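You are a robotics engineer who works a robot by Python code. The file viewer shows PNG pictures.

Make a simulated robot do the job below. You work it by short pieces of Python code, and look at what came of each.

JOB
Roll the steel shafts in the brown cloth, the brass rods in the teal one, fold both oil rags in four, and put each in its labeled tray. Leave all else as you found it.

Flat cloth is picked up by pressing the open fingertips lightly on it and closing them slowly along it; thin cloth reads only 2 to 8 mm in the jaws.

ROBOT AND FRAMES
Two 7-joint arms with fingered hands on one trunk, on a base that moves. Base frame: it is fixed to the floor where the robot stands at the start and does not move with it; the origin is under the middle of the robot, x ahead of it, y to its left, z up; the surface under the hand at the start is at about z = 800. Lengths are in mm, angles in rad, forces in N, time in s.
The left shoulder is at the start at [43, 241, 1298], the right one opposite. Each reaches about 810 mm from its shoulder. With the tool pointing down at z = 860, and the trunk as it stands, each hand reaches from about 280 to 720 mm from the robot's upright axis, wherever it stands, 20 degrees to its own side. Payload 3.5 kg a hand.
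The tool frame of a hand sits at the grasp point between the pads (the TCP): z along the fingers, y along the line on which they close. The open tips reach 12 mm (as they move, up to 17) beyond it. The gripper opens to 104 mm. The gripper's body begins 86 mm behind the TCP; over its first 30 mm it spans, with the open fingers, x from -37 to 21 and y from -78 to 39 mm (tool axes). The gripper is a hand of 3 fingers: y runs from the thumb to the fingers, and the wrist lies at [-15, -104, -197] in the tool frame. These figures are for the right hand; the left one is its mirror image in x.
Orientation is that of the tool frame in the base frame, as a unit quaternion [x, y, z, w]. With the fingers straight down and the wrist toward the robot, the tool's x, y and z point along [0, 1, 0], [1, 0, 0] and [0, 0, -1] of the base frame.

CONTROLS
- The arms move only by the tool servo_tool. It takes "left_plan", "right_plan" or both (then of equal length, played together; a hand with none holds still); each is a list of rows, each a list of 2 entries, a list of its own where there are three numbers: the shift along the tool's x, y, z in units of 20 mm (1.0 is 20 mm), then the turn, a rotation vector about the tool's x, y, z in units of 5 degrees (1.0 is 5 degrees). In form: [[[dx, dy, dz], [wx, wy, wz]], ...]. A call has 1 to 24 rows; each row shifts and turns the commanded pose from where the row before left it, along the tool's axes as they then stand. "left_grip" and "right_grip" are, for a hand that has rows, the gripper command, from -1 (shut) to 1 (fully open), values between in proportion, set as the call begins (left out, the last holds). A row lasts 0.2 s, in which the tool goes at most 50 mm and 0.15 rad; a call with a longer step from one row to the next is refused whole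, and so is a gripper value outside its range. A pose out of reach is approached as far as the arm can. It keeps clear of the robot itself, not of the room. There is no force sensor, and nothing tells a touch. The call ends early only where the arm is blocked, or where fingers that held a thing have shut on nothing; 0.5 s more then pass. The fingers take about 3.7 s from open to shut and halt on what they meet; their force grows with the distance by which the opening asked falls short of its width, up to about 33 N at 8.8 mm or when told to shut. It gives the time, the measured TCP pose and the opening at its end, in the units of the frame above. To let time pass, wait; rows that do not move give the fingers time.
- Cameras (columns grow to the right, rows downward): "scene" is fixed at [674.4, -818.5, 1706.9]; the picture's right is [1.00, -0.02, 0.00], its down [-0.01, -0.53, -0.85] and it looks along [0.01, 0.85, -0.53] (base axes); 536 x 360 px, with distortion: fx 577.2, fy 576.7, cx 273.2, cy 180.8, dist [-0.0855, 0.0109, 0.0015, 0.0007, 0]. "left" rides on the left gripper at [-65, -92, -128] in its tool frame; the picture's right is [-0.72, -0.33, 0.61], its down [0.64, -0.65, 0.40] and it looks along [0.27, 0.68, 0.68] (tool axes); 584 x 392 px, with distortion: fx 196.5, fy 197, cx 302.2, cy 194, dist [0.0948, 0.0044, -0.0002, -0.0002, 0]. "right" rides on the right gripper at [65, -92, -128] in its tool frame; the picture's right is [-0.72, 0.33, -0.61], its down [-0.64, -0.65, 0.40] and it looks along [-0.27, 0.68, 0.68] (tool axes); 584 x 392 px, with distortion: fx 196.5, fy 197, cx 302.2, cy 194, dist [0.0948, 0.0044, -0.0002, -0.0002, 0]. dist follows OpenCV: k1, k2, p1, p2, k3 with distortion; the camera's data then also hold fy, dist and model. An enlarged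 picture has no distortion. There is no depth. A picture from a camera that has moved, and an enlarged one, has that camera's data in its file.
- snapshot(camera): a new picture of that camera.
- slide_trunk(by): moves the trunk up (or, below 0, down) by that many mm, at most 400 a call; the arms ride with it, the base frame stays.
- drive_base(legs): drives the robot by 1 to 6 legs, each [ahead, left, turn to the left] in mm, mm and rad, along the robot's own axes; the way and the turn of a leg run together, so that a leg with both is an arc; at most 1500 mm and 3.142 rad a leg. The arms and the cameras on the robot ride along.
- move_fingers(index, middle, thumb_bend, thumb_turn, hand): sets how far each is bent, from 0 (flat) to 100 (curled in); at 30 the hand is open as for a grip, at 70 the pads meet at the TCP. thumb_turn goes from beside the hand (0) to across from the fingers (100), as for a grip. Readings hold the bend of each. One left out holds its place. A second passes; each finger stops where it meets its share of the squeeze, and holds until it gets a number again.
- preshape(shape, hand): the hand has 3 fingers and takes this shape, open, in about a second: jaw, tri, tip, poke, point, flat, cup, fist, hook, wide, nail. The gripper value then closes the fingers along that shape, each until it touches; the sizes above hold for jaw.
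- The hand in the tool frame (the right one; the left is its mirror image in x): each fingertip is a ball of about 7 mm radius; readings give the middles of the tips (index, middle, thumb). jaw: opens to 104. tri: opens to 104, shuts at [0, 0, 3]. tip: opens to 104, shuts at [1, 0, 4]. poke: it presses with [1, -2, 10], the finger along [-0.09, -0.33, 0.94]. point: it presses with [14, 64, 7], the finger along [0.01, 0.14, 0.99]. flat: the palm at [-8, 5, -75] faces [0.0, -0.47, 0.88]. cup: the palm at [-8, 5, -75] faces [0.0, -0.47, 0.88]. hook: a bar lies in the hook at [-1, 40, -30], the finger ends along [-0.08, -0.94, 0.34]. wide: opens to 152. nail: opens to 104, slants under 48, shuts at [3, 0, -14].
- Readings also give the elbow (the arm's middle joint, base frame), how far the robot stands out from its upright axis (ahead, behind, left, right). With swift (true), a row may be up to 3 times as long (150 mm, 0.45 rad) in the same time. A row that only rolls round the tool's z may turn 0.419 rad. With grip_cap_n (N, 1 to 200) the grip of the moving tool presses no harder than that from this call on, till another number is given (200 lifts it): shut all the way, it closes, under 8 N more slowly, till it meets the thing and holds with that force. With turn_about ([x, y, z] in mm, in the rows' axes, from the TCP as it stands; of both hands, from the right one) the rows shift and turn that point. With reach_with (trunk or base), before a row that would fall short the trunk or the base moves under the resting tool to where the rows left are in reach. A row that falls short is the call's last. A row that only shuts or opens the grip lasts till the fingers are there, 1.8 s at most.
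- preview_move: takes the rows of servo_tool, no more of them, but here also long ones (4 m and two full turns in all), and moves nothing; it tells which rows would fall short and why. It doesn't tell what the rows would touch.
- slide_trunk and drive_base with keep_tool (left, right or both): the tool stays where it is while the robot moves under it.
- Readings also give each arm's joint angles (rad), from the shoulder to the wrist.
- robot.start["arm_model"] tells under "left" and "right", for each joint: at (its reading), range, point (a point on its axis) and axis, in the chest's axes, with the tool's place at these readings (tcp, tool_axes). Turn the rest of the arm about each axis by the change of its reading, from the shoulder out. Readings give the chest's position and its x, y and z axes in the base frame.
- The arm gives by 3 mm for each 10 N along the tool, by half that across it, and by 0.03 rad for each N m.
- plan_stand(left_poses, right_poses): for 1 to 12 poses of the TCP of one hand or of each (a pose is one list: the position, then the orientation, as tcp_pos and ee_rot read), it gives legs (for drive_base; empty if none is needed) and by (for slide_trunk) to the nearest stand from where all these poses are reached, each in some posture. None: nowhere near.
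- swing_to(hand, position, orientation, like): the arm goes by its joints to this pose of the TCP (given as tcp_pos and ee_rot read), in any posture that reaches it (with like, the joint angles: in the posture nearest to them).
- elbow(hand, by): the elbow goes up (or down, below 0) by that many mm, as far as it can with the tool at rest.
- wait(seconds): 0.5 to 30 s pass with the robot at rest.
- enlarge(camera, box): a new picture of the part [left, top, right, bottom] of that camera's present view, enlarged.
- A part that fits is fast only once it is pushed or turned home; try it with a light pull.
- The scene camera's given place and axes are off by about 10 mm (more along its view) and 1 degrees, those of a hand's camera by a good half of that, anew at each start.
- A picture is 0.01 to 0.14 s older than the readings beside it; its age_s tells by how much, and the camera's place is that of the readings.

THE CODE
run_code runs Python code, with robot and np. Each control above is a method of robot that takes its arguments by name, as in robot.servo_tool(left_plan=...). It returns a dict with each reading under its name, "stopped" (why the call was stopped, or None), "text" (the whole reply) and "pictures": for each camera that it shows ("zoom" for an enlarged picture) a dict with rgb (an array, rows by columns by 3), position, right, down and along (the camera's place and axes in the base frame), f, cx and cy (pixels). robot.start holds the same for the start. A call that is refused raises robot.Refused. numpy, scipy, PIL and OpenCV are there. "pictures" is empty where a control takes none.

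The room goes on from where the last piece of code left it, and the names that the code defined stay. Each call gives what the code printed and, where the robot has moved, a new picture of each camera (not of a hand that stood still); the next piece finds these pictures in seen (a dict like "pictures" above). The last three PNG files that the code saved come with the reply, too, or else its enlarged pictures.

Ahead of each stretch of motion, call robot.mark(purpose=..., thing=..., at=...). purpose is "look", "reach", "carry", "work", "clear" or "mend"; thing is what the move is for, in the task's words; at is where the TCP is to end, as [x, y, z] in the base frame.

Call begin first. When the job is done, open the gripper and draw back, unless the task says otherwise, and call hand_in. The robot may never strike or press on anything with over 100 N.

Request:
begin()

```text
The code runs in /workdir/runs/start0.
t: 0.0
left_tcp_pos: [366.5, 252.0, 1014.6]
left_ee_rot: [0.708, 0.706, -0.001, 0.0]
left_gripper_width: 103.8
left_shape: jaw
left_bend: [30.0, 30.0, 30.0, 97.0]
left_fingertips: [[-6.0, 57.6, 3.1], [10.4, 59.2, 3.9], [-0.6, -58.3, 2.3]]
left_joint angles: [0.093, 0.419, -0.058, 2.506, 0.314, -1.819, 0.379]
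left_elbow: [79.0, 362.0, 1022.0]
right_tcp_pos: [456.6, -122.9, 1025.9]
right_ee_rot: [0.707, 0.707, 0.001, 0.001]
right_gripper_width: 103.5
right_shape: jaw
right_bend: [30.0, 30.0, 30.0, 97.0]
right_fingertips: [[5.8, 57.7, 2.9], [-10.9, 59.2, 4.0], [-0.7, -58.3, 1.7]]
right_joint angles: [0.913, 0.574, -1.016, 2.122, 0.471, -1.707, 1.121]
right_elbow: [253.0, -384.0, 1133.0]
trunk travel left (down, up): [-393.0, 361.0]
robot x, y, heading: [1.5, -2.0, -0.004]
stands out: [530.0, 240.0, 430.0, 460.0]
chest position: [23.4, -0.0, 1299.0]
chest axes: [[0.9979, 0.0, -0.0651], [0.0, 1.0, 0.0], [0.0651, 0.0, 0.9979]]
at 0 s; pictures: scene, right, left
```

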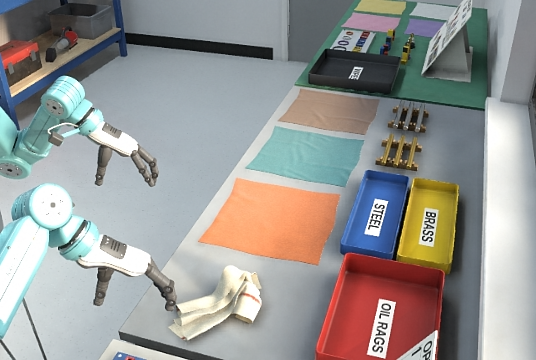

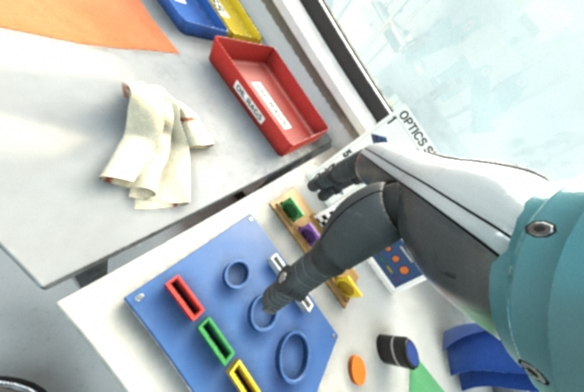

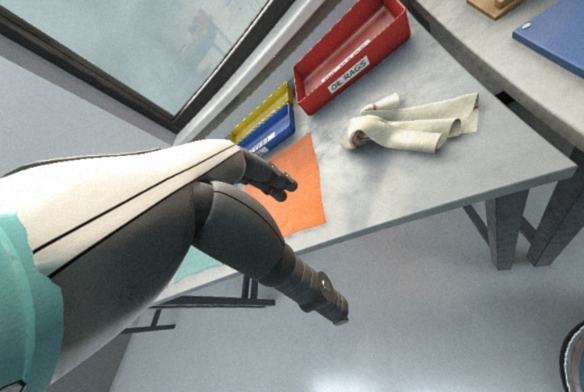

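```python
import json
print(robot.start.keys())
for k,v in robot.start['pictures'].items():
    print(k,{a:(b if a!='rgb' else b.shape) for a,b in v.items()})
print(robot.start['arm_model'])
from PIL import Image
def save(p,name,scale=1):
    im=Image.fromarray(np.asarray(p['rgb']).astype('uint8'))
    if scale!=1: im=im.resize((int(im.width*scale),int(im.height*scale)),Image.LANCZOS)
    im.save(name)
r1=robot.enlarge(camera='scene',box=[260,70,460,204])
r2=robot.enlarge(camera='scene',box=[150,226,350,360])
r3=robot.enlarge(camera='scene',box=[300,160,500,360])
for r in (r1,r2,r3):
    print({a:(b if a!='rgb' else b.shape) for a,b in r['pictures']['zoom'].items()})
```

```text
dict_keys(['stopped', 'text', 't', 'left_tcp_pos', 'left_ee_rot', 'left_gripper_width', 'left_shape', 'left_bend', 'left_fingertips', 'left_joint angles', 'left_elbow', 'right_tcp_pos', 'right_ee_rot', 'right_gripper_width', 'right_shape', 'right_bend', 'right_fingertips', 'right_joint angles', 'right_elbow', 'trunk travel left (down, up)', 'robot x, y, heading', 'stands out', 'chest position', 'chest axes', 'pictures', 'arm_model'])
scene {'position': array([ 674.4, -818.5, 1706.9]), 'right': array([ 0.9999, -0.017 ,  0.    ]), 'down': array([-0.0091, -0.5317, -0.8469]), 'along': array([ 0.0144,  0.8468, -0.5318]), 'f': 577.2, 'cx': 273.2, 'cy': 180.8, 'fy': 576.7, 'dist': array([-0.0855,  0.0109,  0.0015,  0.0007,  0.    ]), 'model': 'radial', 'age_s': 0.123, 'rgb': (360, 536, 3)}
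right {'position': array([ 364.5,  -57.3, 1154.8]), 'right': array([ 0.3241, -0.7197,  0.6139]), 'down': array([-0.6537, -0.6395, -0.4045]), 'along': array([ 0.6838, -0.2703, -0.6778]), 'f': 196.5, 'cx': 302.2, 'cy': 194.0, 'fy': 197.0, 'dist': array([ 0.0948,  0.0044, -0.0002, -0.0002,  0.    ]), 'model': 'radial', 'age_s': 0.045, 'rgb': (392, 584, 3)}
left {'position': array([ 274. ,  187.5, 1143.8]), 'right': array([-0.3297, -0.7195, -0.6113]), 'down': array([-0.652 ,  0.6418, -0.4037]), 'along': array([ 0.6828,  0.2655, -0.6807]), 'f': 196.5, 'cx': 302.2, 'cy': 194.0, 'fy': 197.0, 'dist': array([ 0.0948,  0.0044, -0.0002, -0.0002,  0.    ]), 'model': 'radial', 'age_s': 0.034, 'rgb': (392, 584, 3)}
{'left': {'at': [0.09198, 0.41836, -0.05794, 2.50594, 0.31346, -1.81828, 0.37926], 'range': [[-1.15192, 2.96706], [-0.40143, 2.56563], [-2.56563, 2.56563], [0.03491, 2.51327], [-2.86234, 2.86234], [-2.00713, 2.00713], [-3.00197, 3.00197]], 'point': [[20.0, 173.5, 0.0], [20.0, 240.5, 0.0], [27.6, 277.3, -82.3], [74.0, 361.5, -272.5], [145.1, 335.3, -217.6], [244.3, 267.5, -71.3], [280.1, 267.4, -113.0]], 'axis': [[0.0, -1.0, 0.0], [0.9958, 0.0, 0.0919], [-0.084, -0.4063, 0.9099], [-0.0205, -0.9122, -0.4092], [-0.5238, 0.3584, -0.7728], [-0.282, -0.929, -0.2397], [-0.6509, 0.0017, 0.7591]], 'slides': [False, False, False, False, False, False, False], 'tcp': [360.9, 252.0, -261.5], 'tool_axes': [[0.001, 1.0, -0.0015], [0.998, -0.0009, 0.063], [0.063, -0.0015, -0.998]]}, 'right': {'at': [0.91281, 0.57386, -1.01508, 2.12284, 0.47159, -1.70763, 1.1212], 'range': [[-1.15192, 2.96706], [-0.40143, 2.56563], [-2.56563, 2.56563], [0.03491, 2.51327], [-2.86234, 2.86234], [-2.00713, 2.00713], [-3.00197, 3.00197]], 'point': [[20.0, -173.5, 0.0], [20.0, -240.5, 0.0], [80.1, -289.6, -46.5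], [240.2, -383.8, -151.0], [287.9, -306.8, -127.3], [332.7, -137.9, -54.5], [368.7, -137.9, -96.1]], 'axis': [[0.0, -1.0, 0.0], [-0.6115, 0.0, -0.7912], [0.6645, -0.5429, -0.5136], [0.2929, -0.443, 0.8473], [0.237, 0.8922, 0.3846], [0.6817, -0.4347, 0.5885], [0.6534, -0.0002, -0.757]], 'slides': [False, False, False, False, False, False, False], 'tcp': [450.0, -122.9, -244.4], 'tool_axes': [[0.0002, 1.0, 0.0], [0.9978, -0.0002, 0.0662], [0.0662, -0.0001, -0.9978]]}}
{'position': array([ 674.4, -818.5, 1706.9]), 'right': array([ 0.9999, -0.017 ,  0.    ]), 'down': array([-0.0091, -0.5317, -0.8469]), 'along': array([ 0.0144,  0.8468, -0.5318]), 'f': 1519.4, 'cx': 36.5, 'cy': 295.8, 'age_s': 0.123, 'rgb': (357, 536, 3)}
{'position': array([ 674.4, -818.5, 1706.9]), 'right': array([ 0.9999, -0.017 ,  0.    ]), 'down': array([-0.0091, -0.5317, -0.8469]), 'along': array([ 0.0144,  0.8468, -0.5318]), 'f': 1515.6, 'cx': 330.0, 'cy': -118.9, 'age_s': 0.123, 'rgb': (357, 536, 3)}
{'position': array([ 674.4, -818.5, 1706.9]), 'right': array([ 0.9999, -0.017 ,  0.    ]), 'down': array([-0.0091, -0.5317, -0.8469]), 'along': array([ 0.0144,  0.8468, -0.5318]), 'f': 1011.1, 'cx': 41.9, 'cy': 37.1, 'age_s': 0.123, 'rgb': (357, 536, 3)}
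at 0 s; pictures: 002_zoom.png, 003_zoom.png, 004_zoom.png
```

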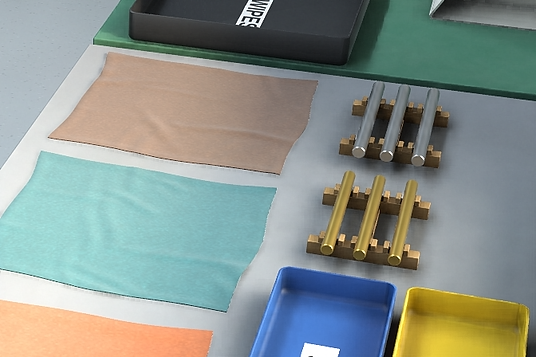

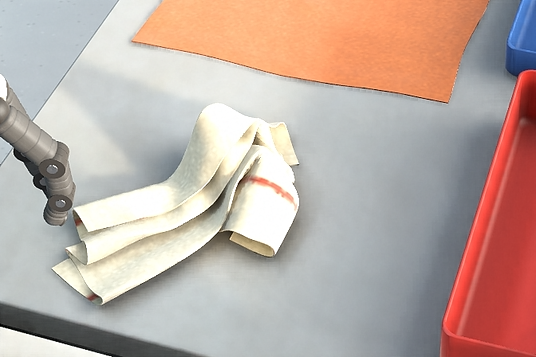

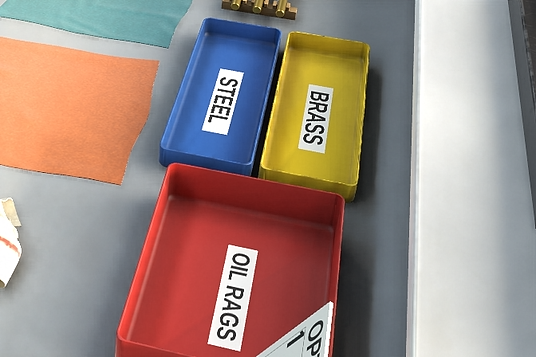

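```python
import cv2
def cam_R(p): return np.array([p['right'],p['down'],p['along']],float)
def camK(p):
    return np.array([[p['f'],0,p['cx']],[0,p.get('fy',p['f']),p['cy']],[0,0,1]],float)
def camD(p):
    return np.array(p['dist'],float) if 'dist' in p else np.zeros(5)
def ray(p,uv):
    uv=np.array(uv,float).reshape(-1,1,2)
    n=cv2.undistortPointsIter(uv,camK(p),camD(p),None,None,(cv2.TERM_CRITERIA_COUNT|cv2.TERM_CRITERIA_EPS,100,1e-9)).reshape(-1,2)
    d=np.c_[n,np.ones(len(n))]@cam_R(p)
    return d/np.linalg.norm(d,axis=1,keepdims=True)
def onz(p,uv,z=800):
    d=ray(p,uv); o=np.array(p['position'],float)
    t=(z-o[2])/d[:,2]
    return o+d*t[:,None]
def proj(p,X):
    X=np.array(X,float).reshape(-1,3)
    c=(X-np.array(p['position']))@cam_R(p).T
    x=c[:,0]/c[:,2]; y=c[:,1]/c[:,2]
    k1,k2,p1,p2,k3=camD(p)
    r2=x*x+y*y; s=1+k1*r2+k2*r2*r2+k3*r2**3
    xd=x*s+2*p1*x*y+p2*(r2+2*x*x); yd=y*s+p1*(r2+2*y*y)+2*p2*x*y
    K=camK(p)
    uv=np.c_[K[0,0]*xd+K[0,2],K[1,1]*yd+K[1,2]]
    uv[c[:,2]<=1]=-1e4
    return uv
def tri(ps,uvs):
    A=np.zeros((3,3));b=np.zeros(3);L=[]
    for p,uv in zip(ps,uvs):
        d=ray(p,uv)[0];o=np.array(p['position'],float)
        M=np.eye(3)-np.outer(d,d);A+=M;b+=M@o;L.append((M,o))
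    X=np.linalg.solve(A,b)
    return X,[float(np.linalg.norm(M@(X-o))) for M,o in L]
def ortho(p,xr,yr,z=800,res=1.0,grid=50):
    # image: up = +x , left = +y
    xs=np.arange(xr[1],xr[0],-res); ys=np.arange(yr[1],yr[0],-res)
    Y,X=np.meshgrid(ys,xs)
    P=np.stack([X,Y,np.full_like(X,z,dtype=float)],-1).reshape(-1,3)
    uv=proj(p,P).reshape(X.shape+(2,)).astype('float32')
    im=cv2.remap(np.asarray(p['rgb']).astype('uint8'),uv[...,0],uv[...,1],cv2.INTER_CUBIC)
    if grid: im=addgrid(im,xr,yr,res,grid)
    return im
def addgrid(im,xr,yr,res,grid):
    im=im.copy(); ov=im.copy()
    for x in range(int(np.ceil(xr[0]/grid)*grid),int(xr[1]),grid):
        r=int(round((xr[1]-x)/res)); cv2.line(ov,(0,r),(im.shape[1],r),(0,0,0),1)
    for y in range(int(np.ceil(yr[0]/grid)*grid),int(yr[1]),grid):
        c=int(round((yr[1]-y)/res)); cv2.line(ov,(c,0),(c,im.shape[0]),(0,0,0),1)
    im=cv2.addWeighted(im,0.75,ov,0.25,0)
    for x in range(int(np.ceil(xr[0]/grid)*grid),int(xr[1]),grid):
        r=int(round((xr[1]-x)/res)); cv2.putText(im,str(x),(2,r-2),cv2.FONT_HERSHEY_SIMPLEX,0.4,(255,0,255),1)
    for y in range(int(np.ceil(yr[0]/grid)*grid),int(yr[1]),grid):
        c=int(round((yr[1]-y)/res)); cv2.putText(im,str(y),(c+2,12),cv2.FONT_HERSHEY_SIMPLEX,0.4,(255,0,255),1)
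    return im
S0=robot.start['pictures']['scene'];L0=robot.start['pictures']['left'];R0=robot.start['pictures']['right']
Image.fromarray(ortho(S0,(250,1100),(-200,1300),res=1.2,grid=100)).save('o1.png')
Image.fromarray(ortho(L0,(250,1100),(-200,1300),res=1.2,grid=100)).save('o2.png')
Image.fromarray(ortho(R0,(250,1100),(-200,1300),res=1.2,grid=100)).save('o3.png')
```

```text
at 0 s; pictures: o1.png, o2.png, o3.png
```

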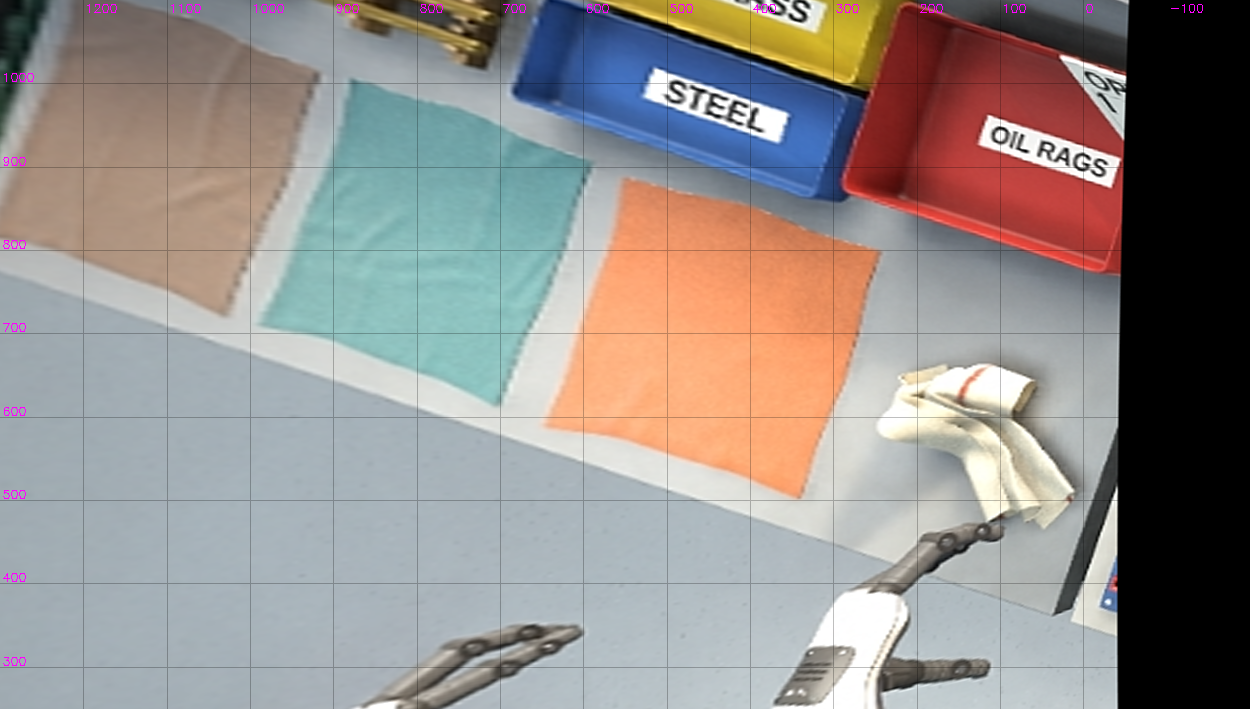

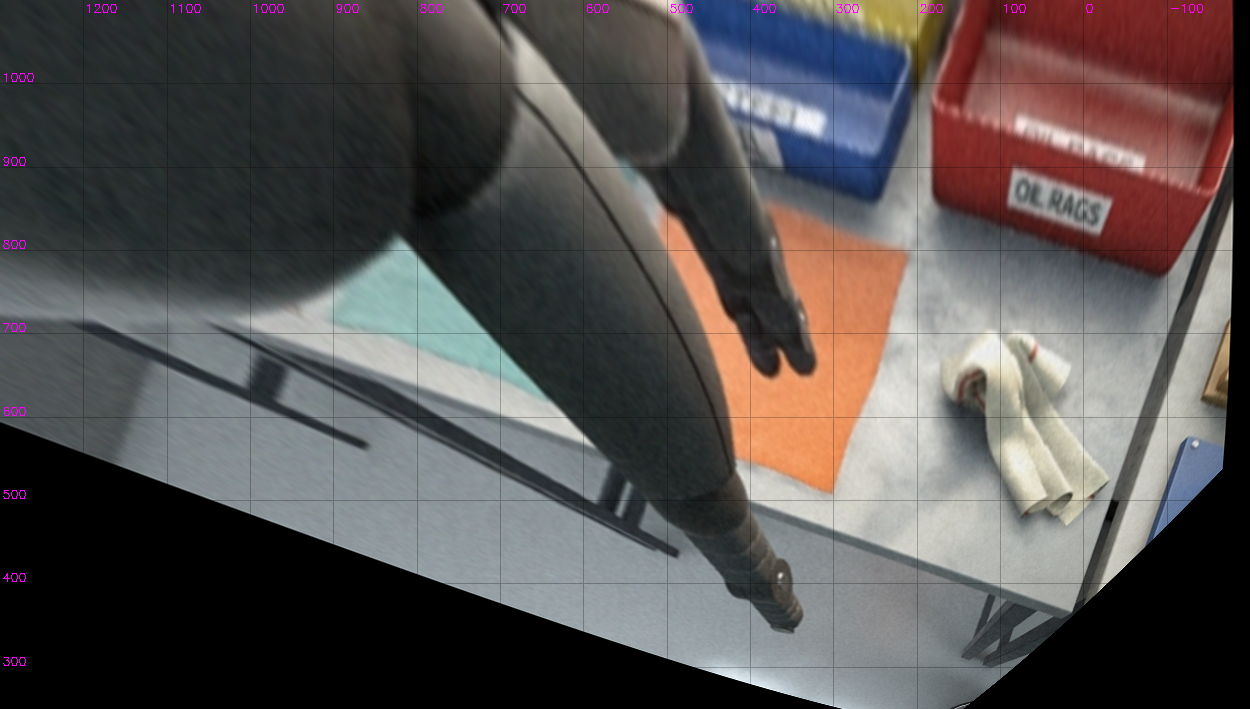

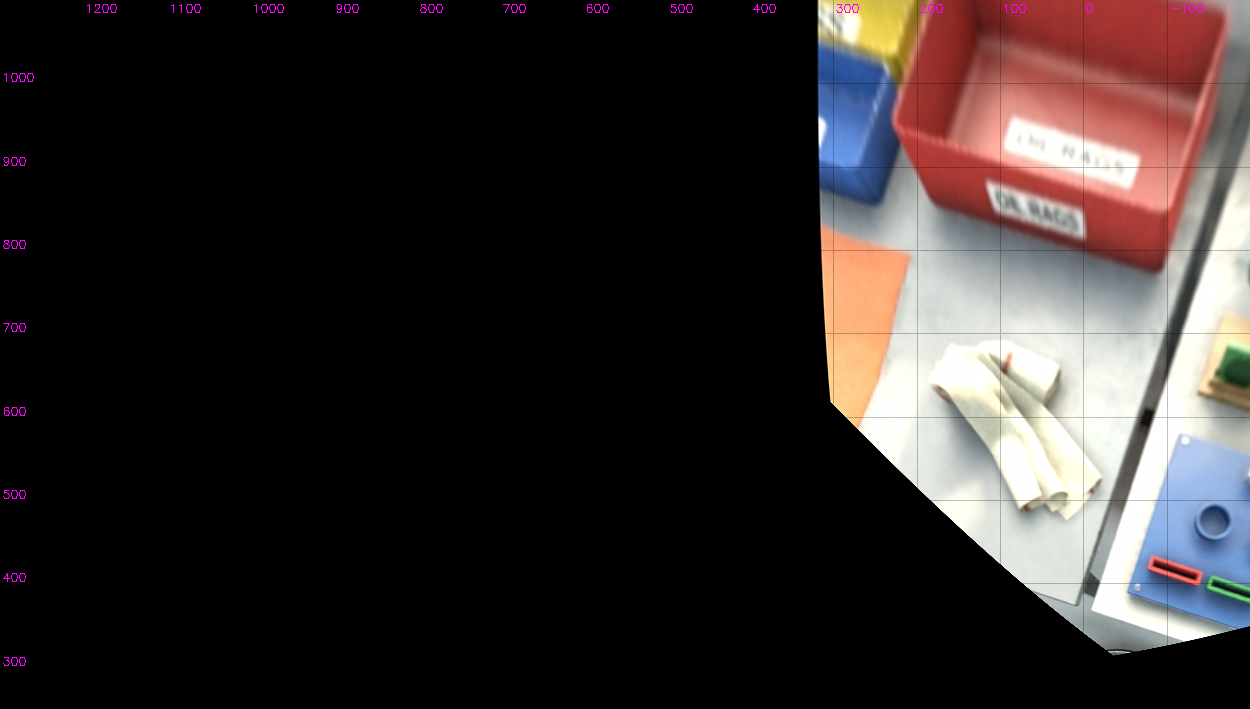

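```python
def zoom(cam,box):
    return robot.enlarge(camera=cam,box=[int(b) for b in box])['pictures']['zoom']
def hires(cam,box,k=4):
    """mosaic of enlarged tiles, as one undistorted picture with the camera's own axes"""
    W,H=(536,360) if cam=='scene' else (584,392)
    tw,th=W/k,H/k
    tiles=[]
    nx=max(1,int(np.ceil((box[2]-box[0])/(tw*0.85)))); ny=max(1,int(np.ceil((box[3]-box[1])/(th*0.85))))
    xs=np.linspace(box[0],max(box[0],box[2]-tw),nx); ys=np.linspace(box[1],max(box[1],box[3]-th),ny)
    for y in ys:
        for x in xs:
            x=min(x,W-tw);y=min(y,H-th)
            tiles.append(zoom(cam,[x,y,x+tw,y+th]))
    f=float(np.median([t['f'] for t in tiles]))
    lo=np.min([[(0-t['cx'])/t['f'],(0-t['cy'])/t['f']] for t in tiles],0)
    hi=np.max([[(t['rgb'].shape[1]-1-t['cx'])/t['f'],(t['rgb'].shape[0]-1-t['cy'])/t['f']] for t in tiles],0)
    w,h=((hi-lo)*f).astype(int)
    cx,cy=-lo*f
    acc=np.zeros((h,w,3));wt=np.zeros((h,w))
    U,V=np.meshgrid(np.arange(w),np.arange(h))
    for t in tiles:
        u=((U-cx)/f*t['f']+t['cx']).astype('float32');v=((V-cy)/f*t['f']+t['cy']).astype('float32')
        hh,ww=t['rgb'].shape[:2]
        m=np.clip(np.minimum(np.minimum(u,ww-1-u),np.minimum(v,hh-1-v)),0,None)
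        acc+=cv2.remap(np.asarray(t['rgb']).astype('uint8'),u,v,cv2.INTER_LINEAR)*m[...,None];wt+=m
    out=dict(position=tiles[0]['position'],right=tiles[0]['right'],down=tiles[0]['down'],along=tiles[0]['along'],f=f,cx=cx,cy=cy,rgb=(acc/np.maximum(wt,1e-6)[...,None]).astype('uint8'),cam=cam)
    return out
HS=hires('scene',[70,60,480,360],k=4)
print(HS['rgb'].shape,HS['f'],HS['cx'],HS['cy'])
save(HS,'hs.png')
HL=hires('left',[150,0,584,340],k=3); save(HL,'hl.png'); print(HL['rgb'].shape,HL['f'],HL['cx'],HL['cy'])
HR=hires('right',[0,0,400,340],k=3); save(HR,'hr.png'); print(HR['rgb'].shape,HR['f'],HR['cx'],HR['cy'])
```

```text
(1195, 1642, 3) 2261.25 814.837302124205 481.7120802821933
(1002, 1275, 3) 617.25 463.221589958159 568.5249598070739
(1005, 1151, 3) 610.4 851.9043506705921 570.3968384653384
at 0 s; pictures: hs.png, hl.png, hr.png
```

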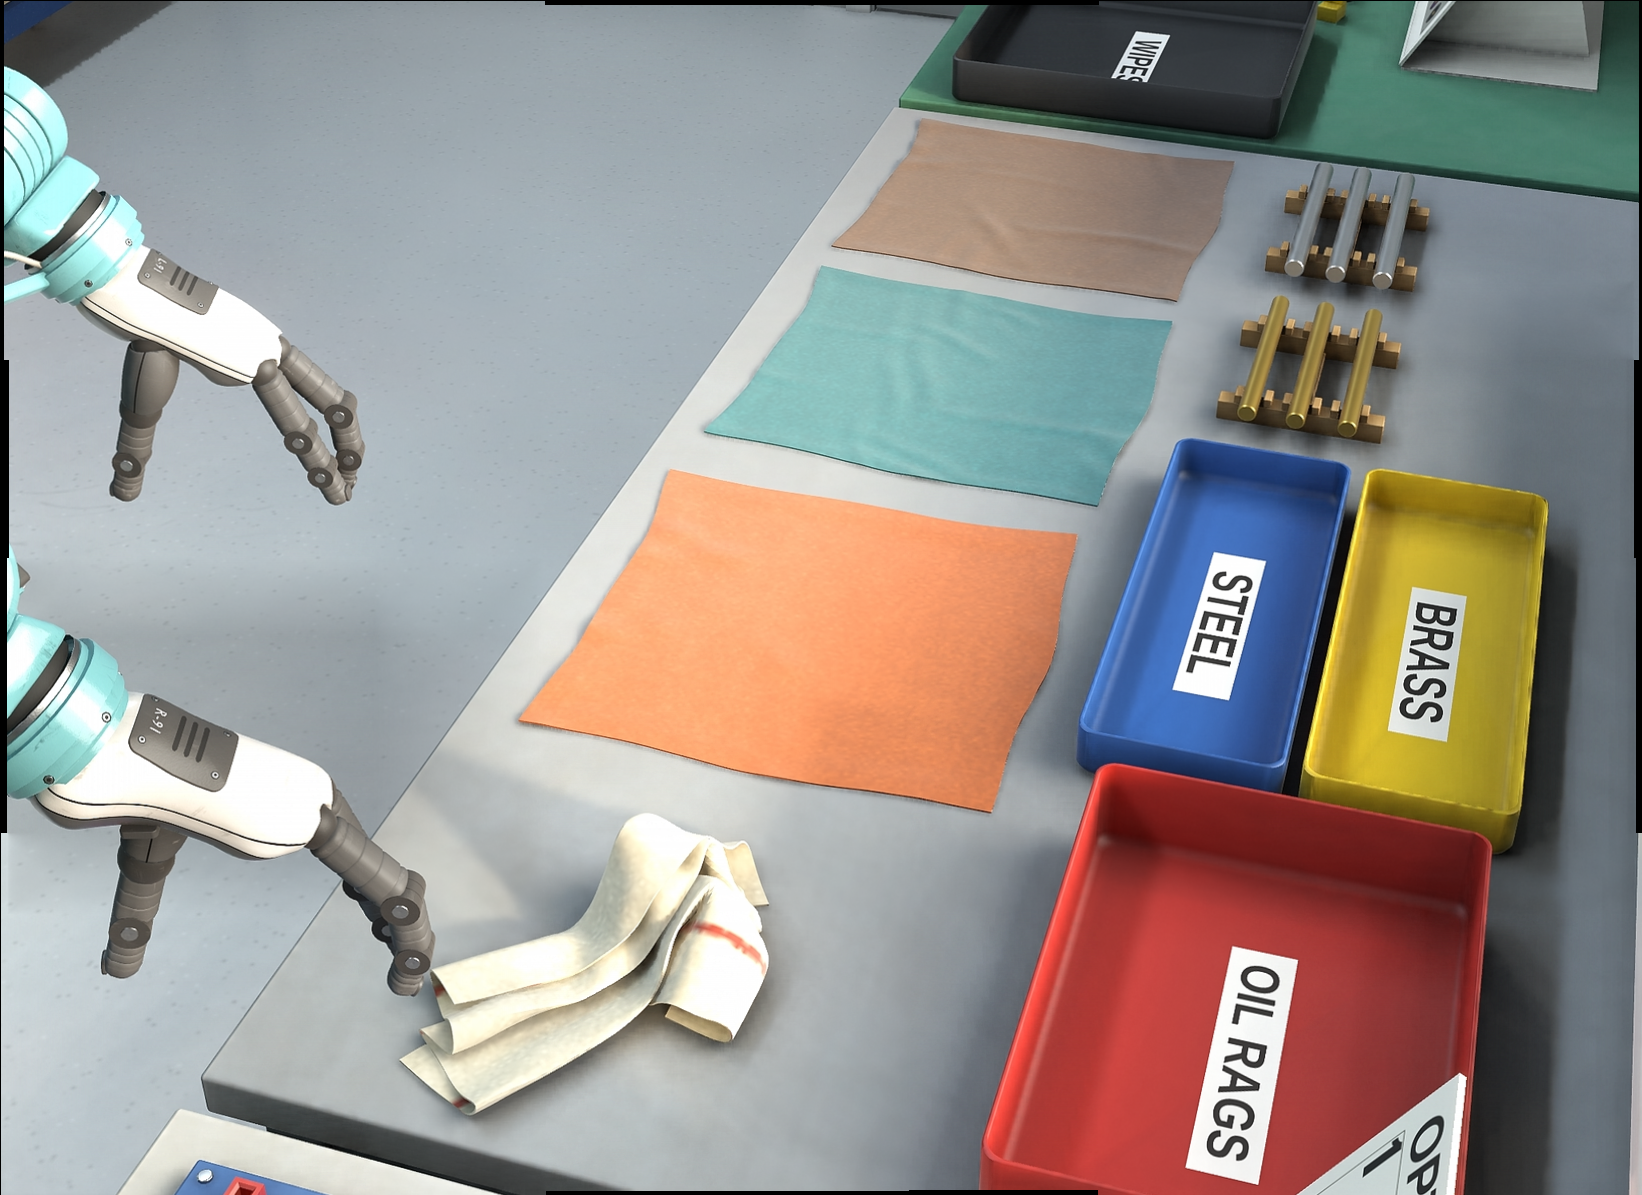

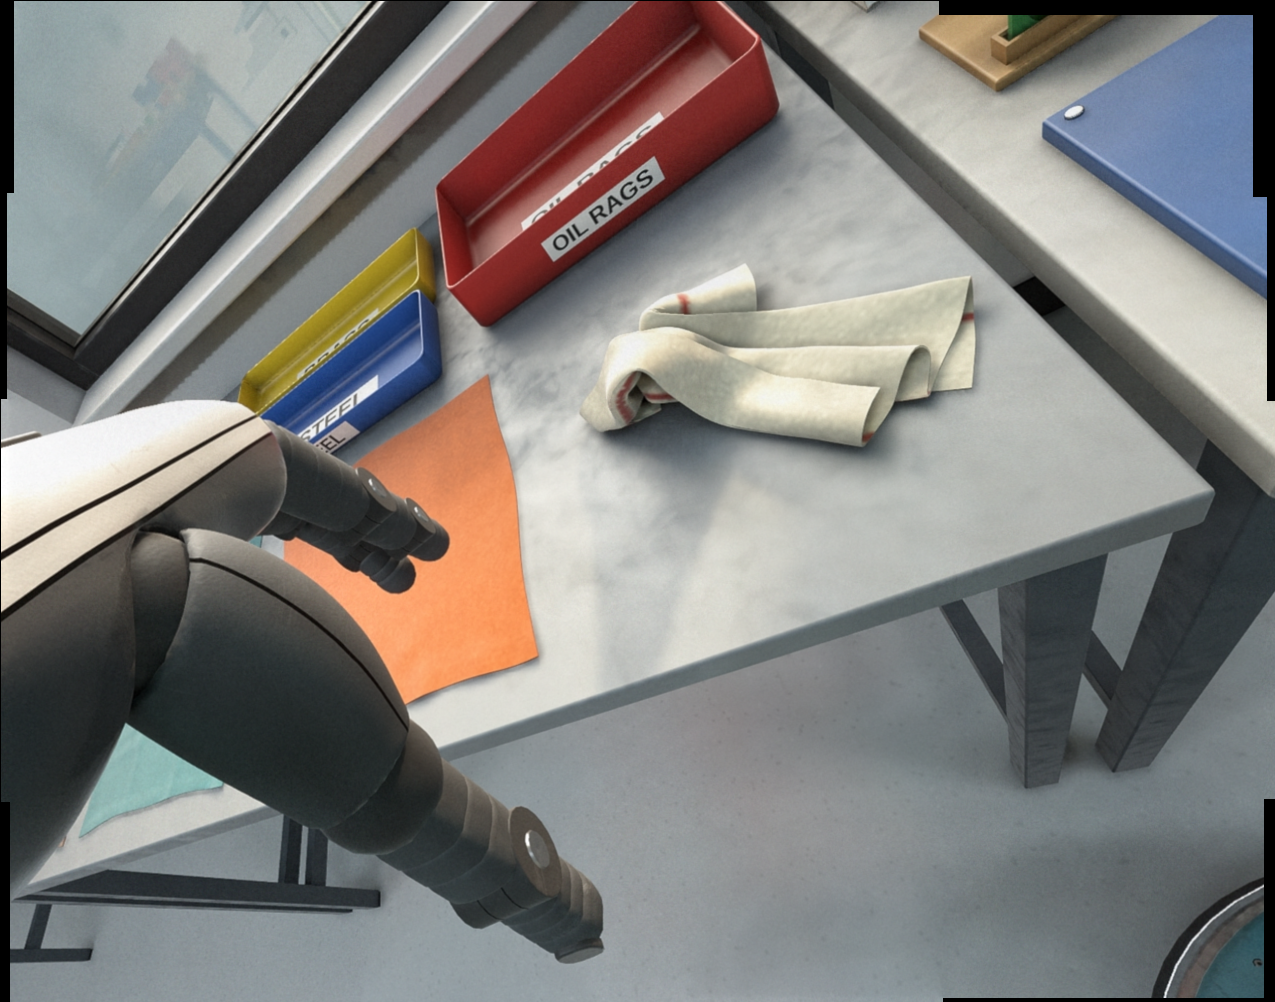

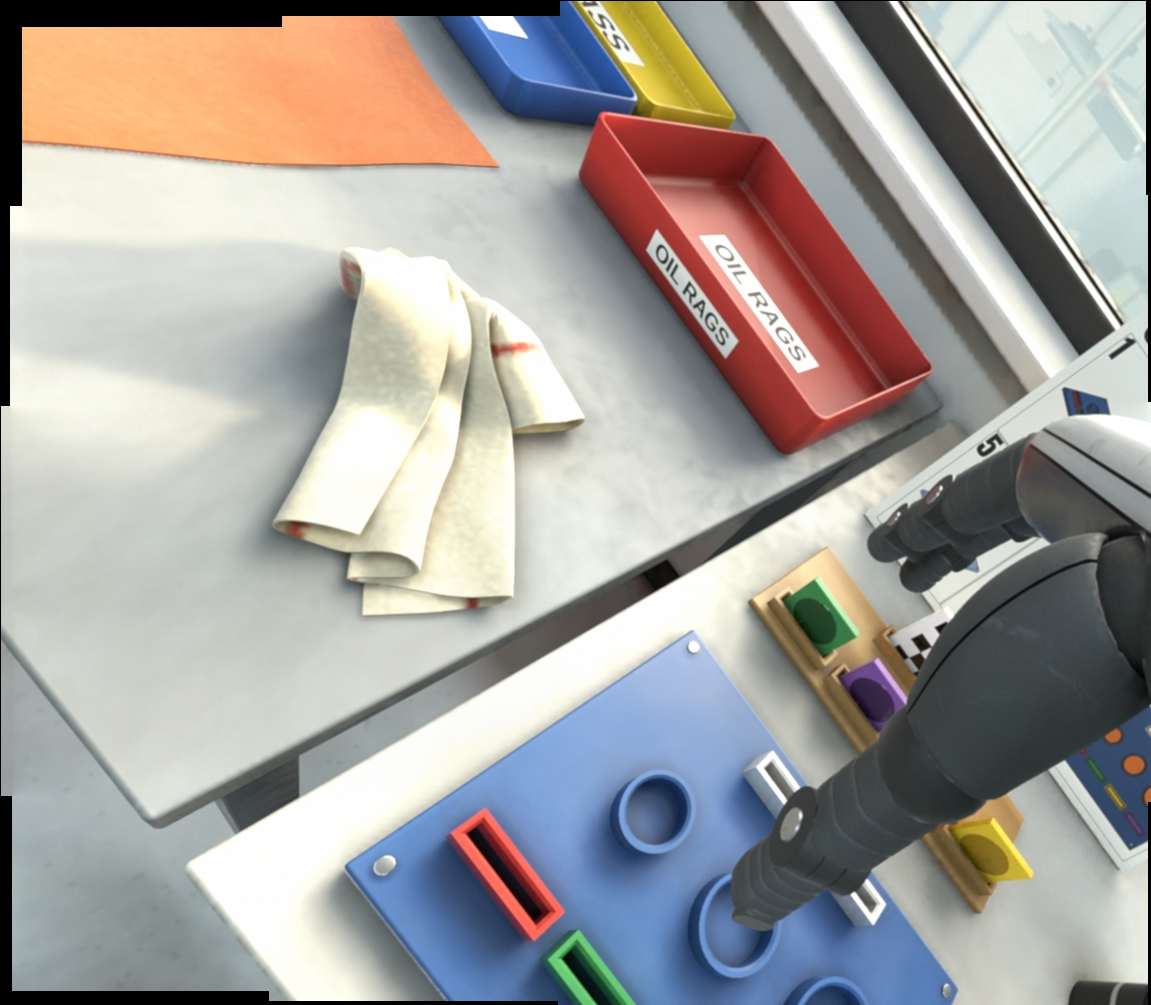

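```python
from scipy.spatial.transform import Rotation as Rot, Slerp
from scipy.optimize import least_squares
np.set_printoptions(precision=1,suppress=True,linewidth=160)
CAL={c:np.zeros(6) for c in ('scene','left','right')}
def fix(p,cam=None,cal=None):
    cam=cam or p['cam']; d=(cal or CAL)[cam]
    Rm=cam_R(p); u,_,vt=np.linalg.svd(Rm); Rm=u@vt
    q=dict(p); q['position']=np.array(p['position'])+d[3:]@Rm
    R2=Rot.from_rotvec(d[:3]).as_matrix().T@Rm
    q['right'],q['down'],q['along']=R2; q['cam']=cam
    return q
def tips(r,h):
    return np.array(r[h+'_tcp_pos'])+Rot.from_quat(r[h+'_ee_rot']).apply(np.array(r[h+'_fingertips']))
for h,P in (('left',HL),('right',HR)):
    print(h,proj(HS,tips(robot.start,h)),proj(P,tips(robot.start,h)))
OBS={ # name: list of (picture,uv,sigma_px)
'oFR':[(HS,(993,812),1.5),(HL,(488,375),1),(HR,(499,167),1)],
'oNR':[(HS,(519,720),1.5),(HL,(538,657),1)],
'tabNR':[(HS,(203,1077),4),(HL,(1213,490),3),(HR,(155,820),3)],
'tNL':[(HS,(821,266),1.5),(HL,(80,838),1.5)],
'c1':[(HS,(400,1060),1.5),(HL,(973,387),1),(HR,(362,615),1)],
'c2':[(HS,(453,1005),2),(HL,(880,387),1.5),(HR,(362,533),1.5)],
'scr1':[(HS,(205,1176),1.5),(HR,(385,865),1)],
'scr2':[(HL,(1074,112),1),(HR,(693,647),1)],
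'lb1':[(HS,(1233,947),1.5),(HR,(699,236),1)],
'lb2':[(HS,(1298,959),1.5),(HR,(724,235),1)],
'lb3':[(HS,(1258,1183),1.5),(HR,(819,367),1),(HL,(661,113),1.5)],
'lb4':[(HS,(1186,1168),1.5),(HR,(798,373),1)],
'fl1':[(HL,(541,242),1),(HR,(657,230),1)],
'fl2':[(HL,(553,262),1),(HR,(646,252),1)],
'fl3':[(HL,(665,178),1),(HR,(726,358),1)],
'fl4':[(HL,(656,156),1),(HR,(739,342),1)],
}
ONTAB={'oFR':1.5,'oNR':1.5,'tabNR':-1,'tNL':1.5}
tl=tips(robot.start,'left');tr=tips(robot.start,'right')
KNOWN=[(HS,(124,487),tl[2],4),(HS,(338,490),tl[0],5),(HS,(121,962),tr[2],5),(HS,(405,981),tr[1],6),
       (HL,(428,540),tl[0],3),(HL,(395,573),tl[1],3),(HR,(888,541),tr[0],3),(HR,(921,572),tr[1],3)]
def bundle(verbose=True):
    global CAL,PT,ZT
    names=list(OBS); cams=['scene','left','right']
    X0=[tri([fix(o[0]) for o in OBS[n]],[o[1] for o in OBS[n]])[0] if len(OBS[n])>1 else onz(fix(OBS[n][0][0]),OBS[n][0][1])[0] for n in names]
    x0=np.r_[np.concatenate([CAL[c] for c in cams]),800,np.ravel(X0)]
    def res(x,show=False):
        cal={c:x[6*i:6*i+6] for i,c in enumerate(cams)}; zt=x[18]; X=x[19:].reshape(-1,3); r=[]
        cache={}
        def fx(p):
            if id(p) not in cache: cache[id(p)]=fix(p,cal=cal)
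            return cache[id(p)]
        for c in cams:
            k=1 if c=='scene' else 0.6
            r+=list(cal[c][:3]/(0.012*k))+list(cal[c][3:]/(8*k))
        r.append((zt-800)/10)
        for n,P in zip(names,X):
            es=[]
            for p,uv,s in OBS[n]:
                e=proj(fx(p),P)[0]-uv; r+=list(e/s); es.append(e)
            if n in ONTAB: r.append((P[2]-zt-ONTAB[n])/1.0)
            if show: print(n,P,np.ravel(es))
        for p,uv,P,s in KNOWN:
            e=proj(fx(p),P)[0]-uv; r+=list(e/s)
            if show: print('known',p['cam'],e)
        return np.array(r)
    s=least_squares(res,x0,x_scale=np.r_[np.tile([.01]*3+[5]*3,3),5,np.full(3*len(names),5)],loss='soft_l1',f_scale=2)
    x=s.x; CAL={c:x[6*i:6*i+6] for i,c in enumerate(cams)}; ZT=x[18]; PT=dict(zip(names,x[19:].reshape(-1,3)))
    if verbose: res(x,True)
    for c in cams: print(c,np.round(np.degrees(CAL[c][:3]),2).tolist(),CAL[c][3:])
    print('ZT',ZT,'+-',np.sqrt(np.linalg.inv(s.jac.T@s.jac)[18,18]))
bundle()
```

```text
left [[336.  527. ]
 [343.8 512.3]
 [130.6 521.9]] [[432.  547.8]
 [398.7 576.6]
 [572.4 910.3]]
right [[ 407.7  973.1]
 [ 406.1 1003.7]
 [ 127.9  986.1]] [[883.6 551.5]
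 [916.4 580.9]
 [750.2 915. ]]
oFR [795.8 212.7 799. ] [-0.4 -0.1 -0.5 -0.2  0.1  0.1]
oNR [505.8 303.3 799.6] [ 0.2  0.5 -0.1  0.2]
tabNR [368.   15.1 796.9] [ 0.2  3.1  0.7 -0.1 -0.8 -1.7]
tNL [706.3 908.3 799.2] [-0.2  0.1 -0.5 -0.3]
c1 [469.   23.8 800.4] [-0.9 -0.1 -0.3  0.1  0.3  0.1]
c2 [496.5  50.7 812.4] [ 2.6 -0.2  0.3 -0.8 -1.   0.6]
scr1 [387.3 -60.9 813.3] [ 0.1 -0.  -0.   0. ]
scr2 [ 557.4 -117.9  812.1] [ 0.  0.  0. -0.]
lb1 [919.2  96.  802.3] [ 0.2 -0.9 -0.   0.6]
lb2 [953.   85.5 802.5] [ 0.  -0.2 -0.   0.1]
lb3 [903.3 -66.7 802.6] [-0.5  1.3 -0.3 -0.6 -1.2 -0.8]
lb4 [869.7 -55.9 802.4] [ 0.1 -0.2 -0.   0.2]
fl1 [822.7  99.9 840.7] [ 0.6  0.4  0.3 -0.5]
fl2 [825.  100.7 816.1] [ 1.   0.6  0.5 -0.8]
fl3 [789.8  -3.9 818.3] [-0.1 -0.1 -0.1  0.1]
fl4 [789.9  -4.8 839.1] [-0.4 -0.2 -0.2  0.4]
known scene [ 1.9 -0.7]
known scene [-4.5  1.1]
known scene [ 2.5 -4.1]
known scene [-0.5 -5.7]
known left [1.1 2.6]
known left [ 0.7 -1.5]
known right [0.8 1.7]
known right [-0.6 -1. ]
scene [-1.14, -0.12, 0.12] [ 1.3 -4.2 14.4]
left [-0.07, -0.41, -0.31] [2.4 1.4 1.8]
right [0.01, -0.08, 0.46] [-2.1  3.3 -8.4]
ZT 797.8061568517944 +- 2.117399480863052
at 0 s; pictures: none, as the robot has not moved
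```

```python
HSf=fix(HS)
e=onz(HSf,[(203,1077),(896,108),(550,590)],ZT); print(e)
dv=e[1]-e[0]; TH=np.arctan2(-dv[0],dv[1]); print(np.degrees(TH),np.linalg.norm(dv))
O=e[0].copy();O[2]=0
U=np.array([np.cos(TH),np.sin(TH),0]);V=np.array([-np.sin(TH),np.cos(TH),0]);Z=np.array([0,0,1.])
RT=np.array([U,V,Z]).T
def W(p): return O+np.array(p,float)@RT.T   # table -> base
def T(p): return (np.array(p,float)-O)@RT   # base -> table
def orthoT(p,ur,vr,z=800,res=1.0,grid=50):
    xs=np.arange(ur[1],ur[0],-res); ys=np.arange(vr[1],vr[0],-res)
    Y,X=np.meshgrid(ys,xs)
    P=W(np.stack([X,Y,np.full_like(X,z,dtype=float)],-1).reshape(-1,3))
    uv=proj(p,P).reshape(X.shape+(2,)).astype('float32')
    im=cv2.remap(np.asarray(p['rgb']).astype('uint8'),uv[...,0],uv[...,1],cv2.INTER_CUBIC)
    if grid: im=addgrid(im,ur,vr,res,grid)
    return im
Image.fromarray(orthoT(HSf,(-50,800),(-50,1400),z=799,res=1.0,grid=50)).save('o1.png')
Z1=zoom('scene',[370,95,450,148]);Z1['cam']='scene';save(Z1,'z1.png',2)
Z2=zoom('scene',[360,125,440,178]);Z2['cam']='scene';save(Z2,'z2.png',2)
for n,uvs in dict(brown=[(832,246),(921,119),(1234,162),(1178,301)],teal=[(704,432),(821,266),(1172,321),(1099,506)],orange=[(519,720),(668,470),(1077,535),(993,812)]).items():
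    print(n,T(onz(HSf,uvs,ZT+1.5)).tolist().__repr__() if 0 else T(onz(HSf,uvs,ZT+1.5)))
print('robot',T([1.5,-2,0]))
```

```text
[[ 367.8   16.4  797.8]
 [ 785.8 1238.2  797.8]
 [ 513.5  444.8  797.8]]
-18.886606887478248 1291.325738881864
brown [[  29.6  991.6  799.3]
 [  31.1 1270.5  799.3]
 [ 333.8 1265.5  799.3]
 [ 332.7  984.2  799.3]]
teal [[ 29.5 672.6 799.3]
 [ 31.8 953.5 799.3]
 [334.1 949.1 799.3]
 [333.8 664.7 799.3]]
orange [[ 37.2 316.9 799.3]
 [ 22.5 615.1 799.3]
 [326.7 624.  799.3]
 [341.8 324.  799.3]]
robot [-340.6 -135.9    0. ]
at 0 s; pictures: o1.png, z1.png, z2.png
```

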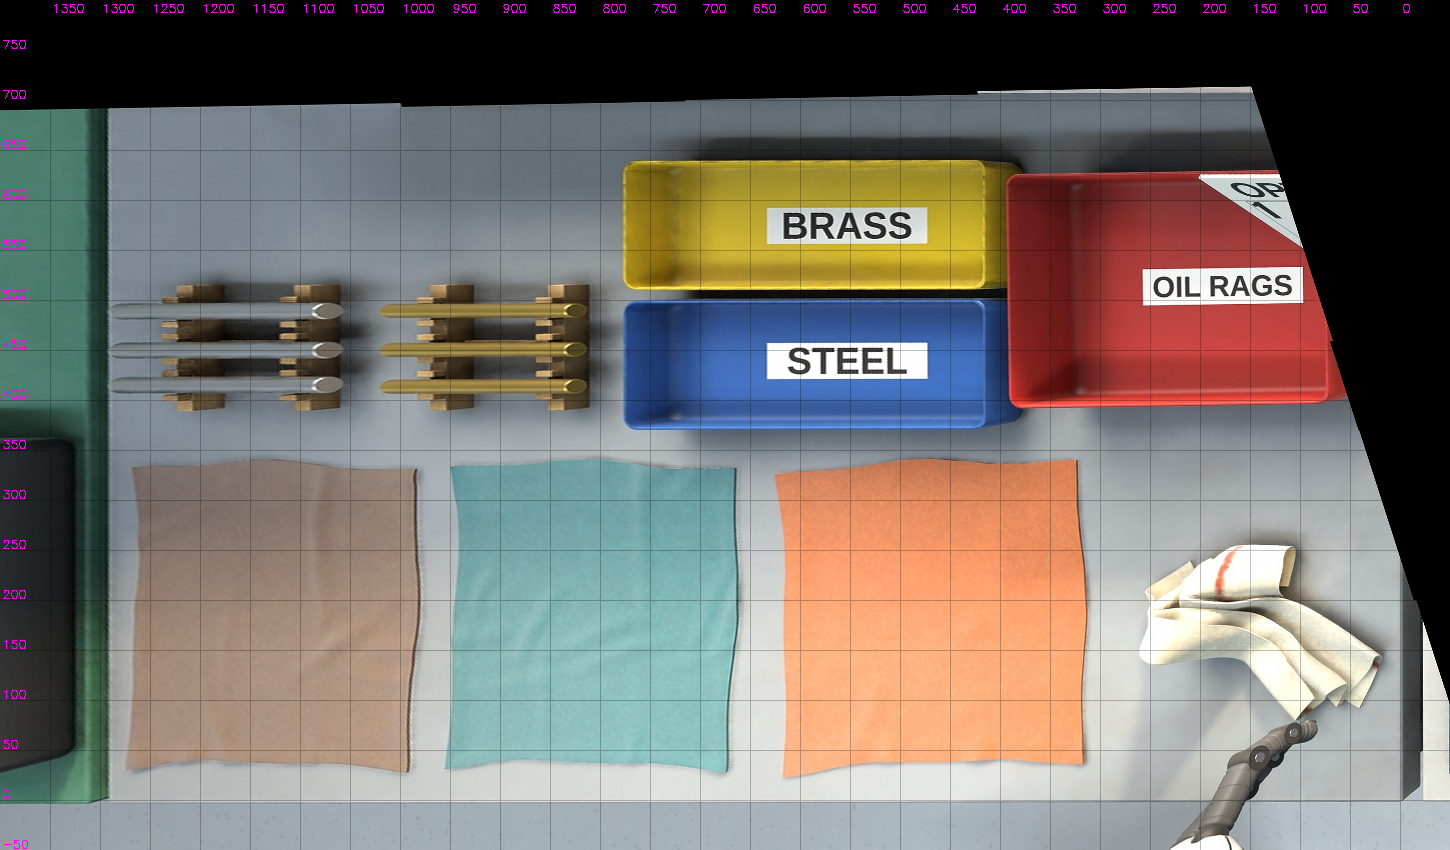

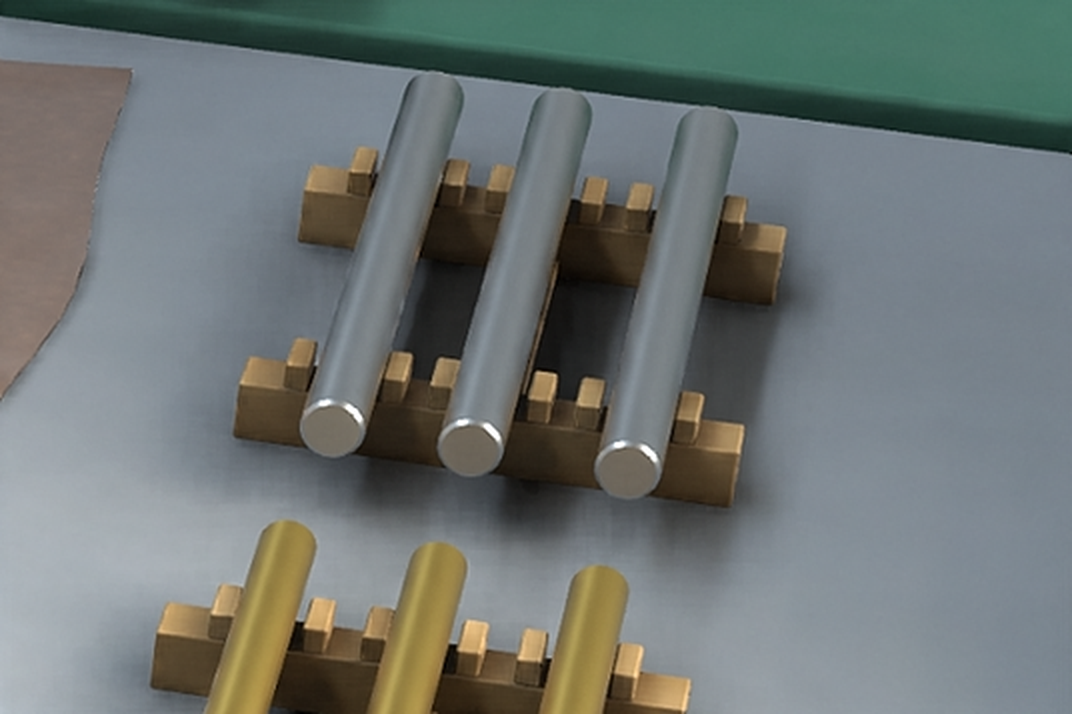

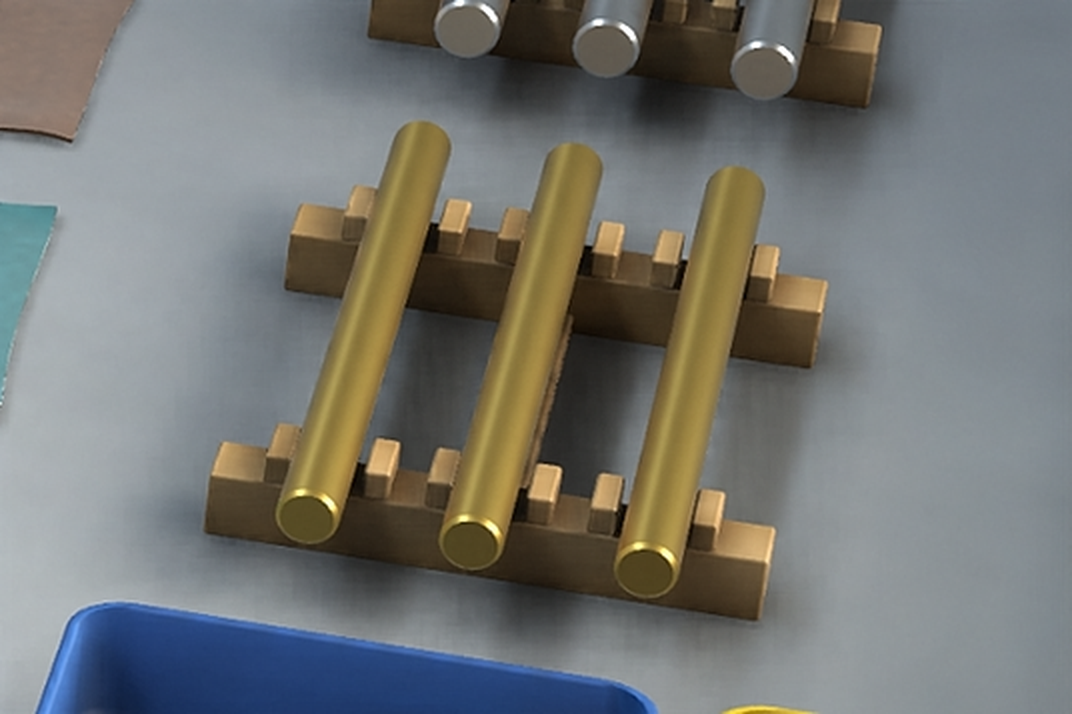

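```python
def onv(p,uv,v):  # intersect with table-frame plane v=const
    d=ray(p,uv)@RT; o=T(p['position']); t=(v-o[1])/d[:,1]; return o+d*t[:,None]
z1=fix(Z1);z2=fix(Z2)
h=lambda a:(np.array(a,float)+0.5)/2-0.5
for nm,z,bot,top,bot2,ends,far in (('steel',z1,[(234,436),(736,506)],[(239,384),(741,452)],[(298,241),(776,304)],[(333,428),(471,447),(628,469)],[(435,72),(563,88),(708,108)]),
                          ('brass',z2,[(205,531),(761,619)],[(209,475),(770,561)],[(284,288),(813,367)],[(308,516),(471,542),(646,570)],[(422,121),(574,143),(736,166)])):
    b=T(onz(z,h(bot),ZT)); b2=T(onz(z,h(bot2),ZT)); t=onv(z,h(top),b[:,1].mean())
    print(nm,b,b2,t,sep='\n')
    zr=t[:,2].mean()
    for r in (7,8,9):
        c=T(onz(z,h(ends),zr+r)); f=T(onz(z,h(far),zr+2*r-2))
        dist=(W(c[0])-z['position'])@z['along']
        print(r,c.round(1).tolist(),f.round(1).tolist(),'dia',64/2/z['f']*dist)
# trays
print('blue bottom',T(onz(HSf,[(1080,762),(1282,790)],ZT)))
for zz in (835,840,845): print(zz,T(onz(HSf,[(1078,727),(1180,437),(1352,464),(1287,768),(1303,768),(1368,468),(1550,495),(1523,815)],zz)).round(0).tolist())
for zz in (855,860,865): print(zz,T(onz(HSf,[(1098,762),(1495,835),(982,1155)],zz)).round(0).tolist())
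X,e=tri([HSf,fix(HL),fix(HR)],[(1103,766),(451,289),(603,115)]);print('red rim',T(X),e)
X,e=tri([HSf,fix(HL),fix(HR)],[(1487,838),(438,185),(767,139)]);print('red rim',T(X),e)
X,e=tri([fix(HL),fix(HR)],[(760,37),(824,419)]);print('red rim',T(X),e)
X,e=tri([HSf,fix(HL),fix(HR)],[(1280,762),(420,291),(635,100)]);print('blue rim',T(X),e)
X,e=tri([HSf,fix(HL),fix(HR)],[(1517,810),(415,229),(733,119)]);print('yellow rim',T(X),e)
Zs=zoom('scene',[0,200,240,360]);save(Zs,'z1.png',2)
Zs=zoom('scene',[330,0,536,138]);save(Zs,'z2.png',2)
Zs=zoom('left',[400,240,584,392]);save(Zs,'z3.png',2)
```

```text
steel
[[ 392.7 1062.5  797.8]
 [ 517.2 1063.2  797.8]]
[[ 392.4 1177.8  797.8]
 [ 516.4 1178.7  797.8]]
[[ 392.4 1062.9  812.3]
 [ 516.4 1062.9  813. ]]
7 [[419.4, 1032.1, 819.7], [453.1, 1032.4, 819.7], [491.2, 1032.5, 819.7]] [[417.8, 1235.2, 824.7], [451.7, 1235.6, 824.7], [489.8, 1234.7, 824.7]] dia 15.83745112643677
8 [[419.5, 1030.2, 820.7], [453.2, 1030.4, 820.7], [491.2, 1030.5, 820.7]] [[418.1, 1230.9, 826.7], [451.9, 1231.2, 826.7], [489.9, 1230.4, 826.7]] dia 15.819516670207825
9 [[419.7, 1028.2, 821.7], [453.4, 1028.5, 821.7], [491.3, 1028.6, 821.7]] [[418.5, 1226.5, 828.7], [452.1, 1226.8, 828.7], [490.1, 1226.0, 828.7]] dia 15.801582213978882
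brass
[[393.2 813.4 797.8]
 [516.7 813.8 797.8]]
[[392.7 928.9 797.8]
 [516.3 929.4 797.8]]
[[392.7 813.6 812.4]
 [516.7 813.6 813. ]]
7 [[417.8, 790.6, 819.7], [453.6, 790.5, 819.7], [491.6, 790.4, 819.7]] [[416.3, 971.5, 824.7], [452.4, 971.5, 824.7], [490.4, 971.7, 824.7]] dia 14.14877944487706
8 [[418.0, 788.9, 820.7], [453.7, 788.8, 820.7], [491.7, 788.8, 820.7]] [[416.6, 967.7, 826.7], [452.6, 967.7, 826.7], [490.5, 968.0, 826.7]] dia 14.1327566738725
9 [[418.1, 787.2, 821.7], [453.8, 787.2, 821.7], [491.8, 787.1, 821.7]] [[416.9, 964.0, 828.7], [452.8, 964.0, 828.7], [490.7, 964.2, 828.7]] dia 14.11673390286794
blue bottom [[381.  386.4 797.8]
 [502.6 398.1 797.8]]
835 [[380.0, 374.0, 835.0], [380.0, 717.0, 835.0], [502.0, 718.0, 835.0], [505.0, 374.0, 835.0], [514.0, 377.0, 835.0], [513.0, 717.0, 835.0], [637.0, 720.0, 835.0], [639.0, 374.0, 835.0]]
840 [[381.0, 368.0, 840.0], [381.0, 709.0, 840.0], [502.0, 710.0, 840.0], [505.0, 368.0, 840.0], [514.0, 371.0, 840.0], [514.0, 709.0, 840.0], [637.0, 712.0, 840.0], [638.0, 368.0, 840.0]]
845 [[382.0, 362.0, 845.0], [382.0, 701.0, 845.0], [503.0, 702.0, 845.0], [505.0, 362.0, 845.0], [514.0, 365.0, 845.0], [514.0, 701.0, 845.0], [636.0, 704.0, 845.0], [638.0, 362.0, 845.0]]
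855 [[402.0, 322.0, 855.0], [623.0, 328.0, 855.0], [409.0, 27.0, 855.0]]
860 [[403.0, 316.0, 860.0], [623.0, 322.0, 860.0], [410.0, 23.0, 860.0]]
865 [[404.0, 311.0, 865.0], [622.0, 317.0, 865.0], [411.0, 19.0, 865.0]]
red rim [406.5 316.7 858.5] [0.833054589542384, 1.2639791862100518, 1.7575575114038824]
red rim [618.5 321.9 857. ] [0.5526677696426863, 1.2647712557556043, 1.439097668258395]
red rim [413.   24.2 859.8] [0.33364933907107275, 0.3336493390710412]
blue rim [499.6 378.8 831.5] [2.620851068592655, 2.29179724965933, 0.7846969193444109]
yellow rim [635.2 380.3 830.5] [1.7757780381132702, 1.130985138732354, 1.4058880743427398]
at 0 s; pictures: z1.png, z2.png, z3.png
```

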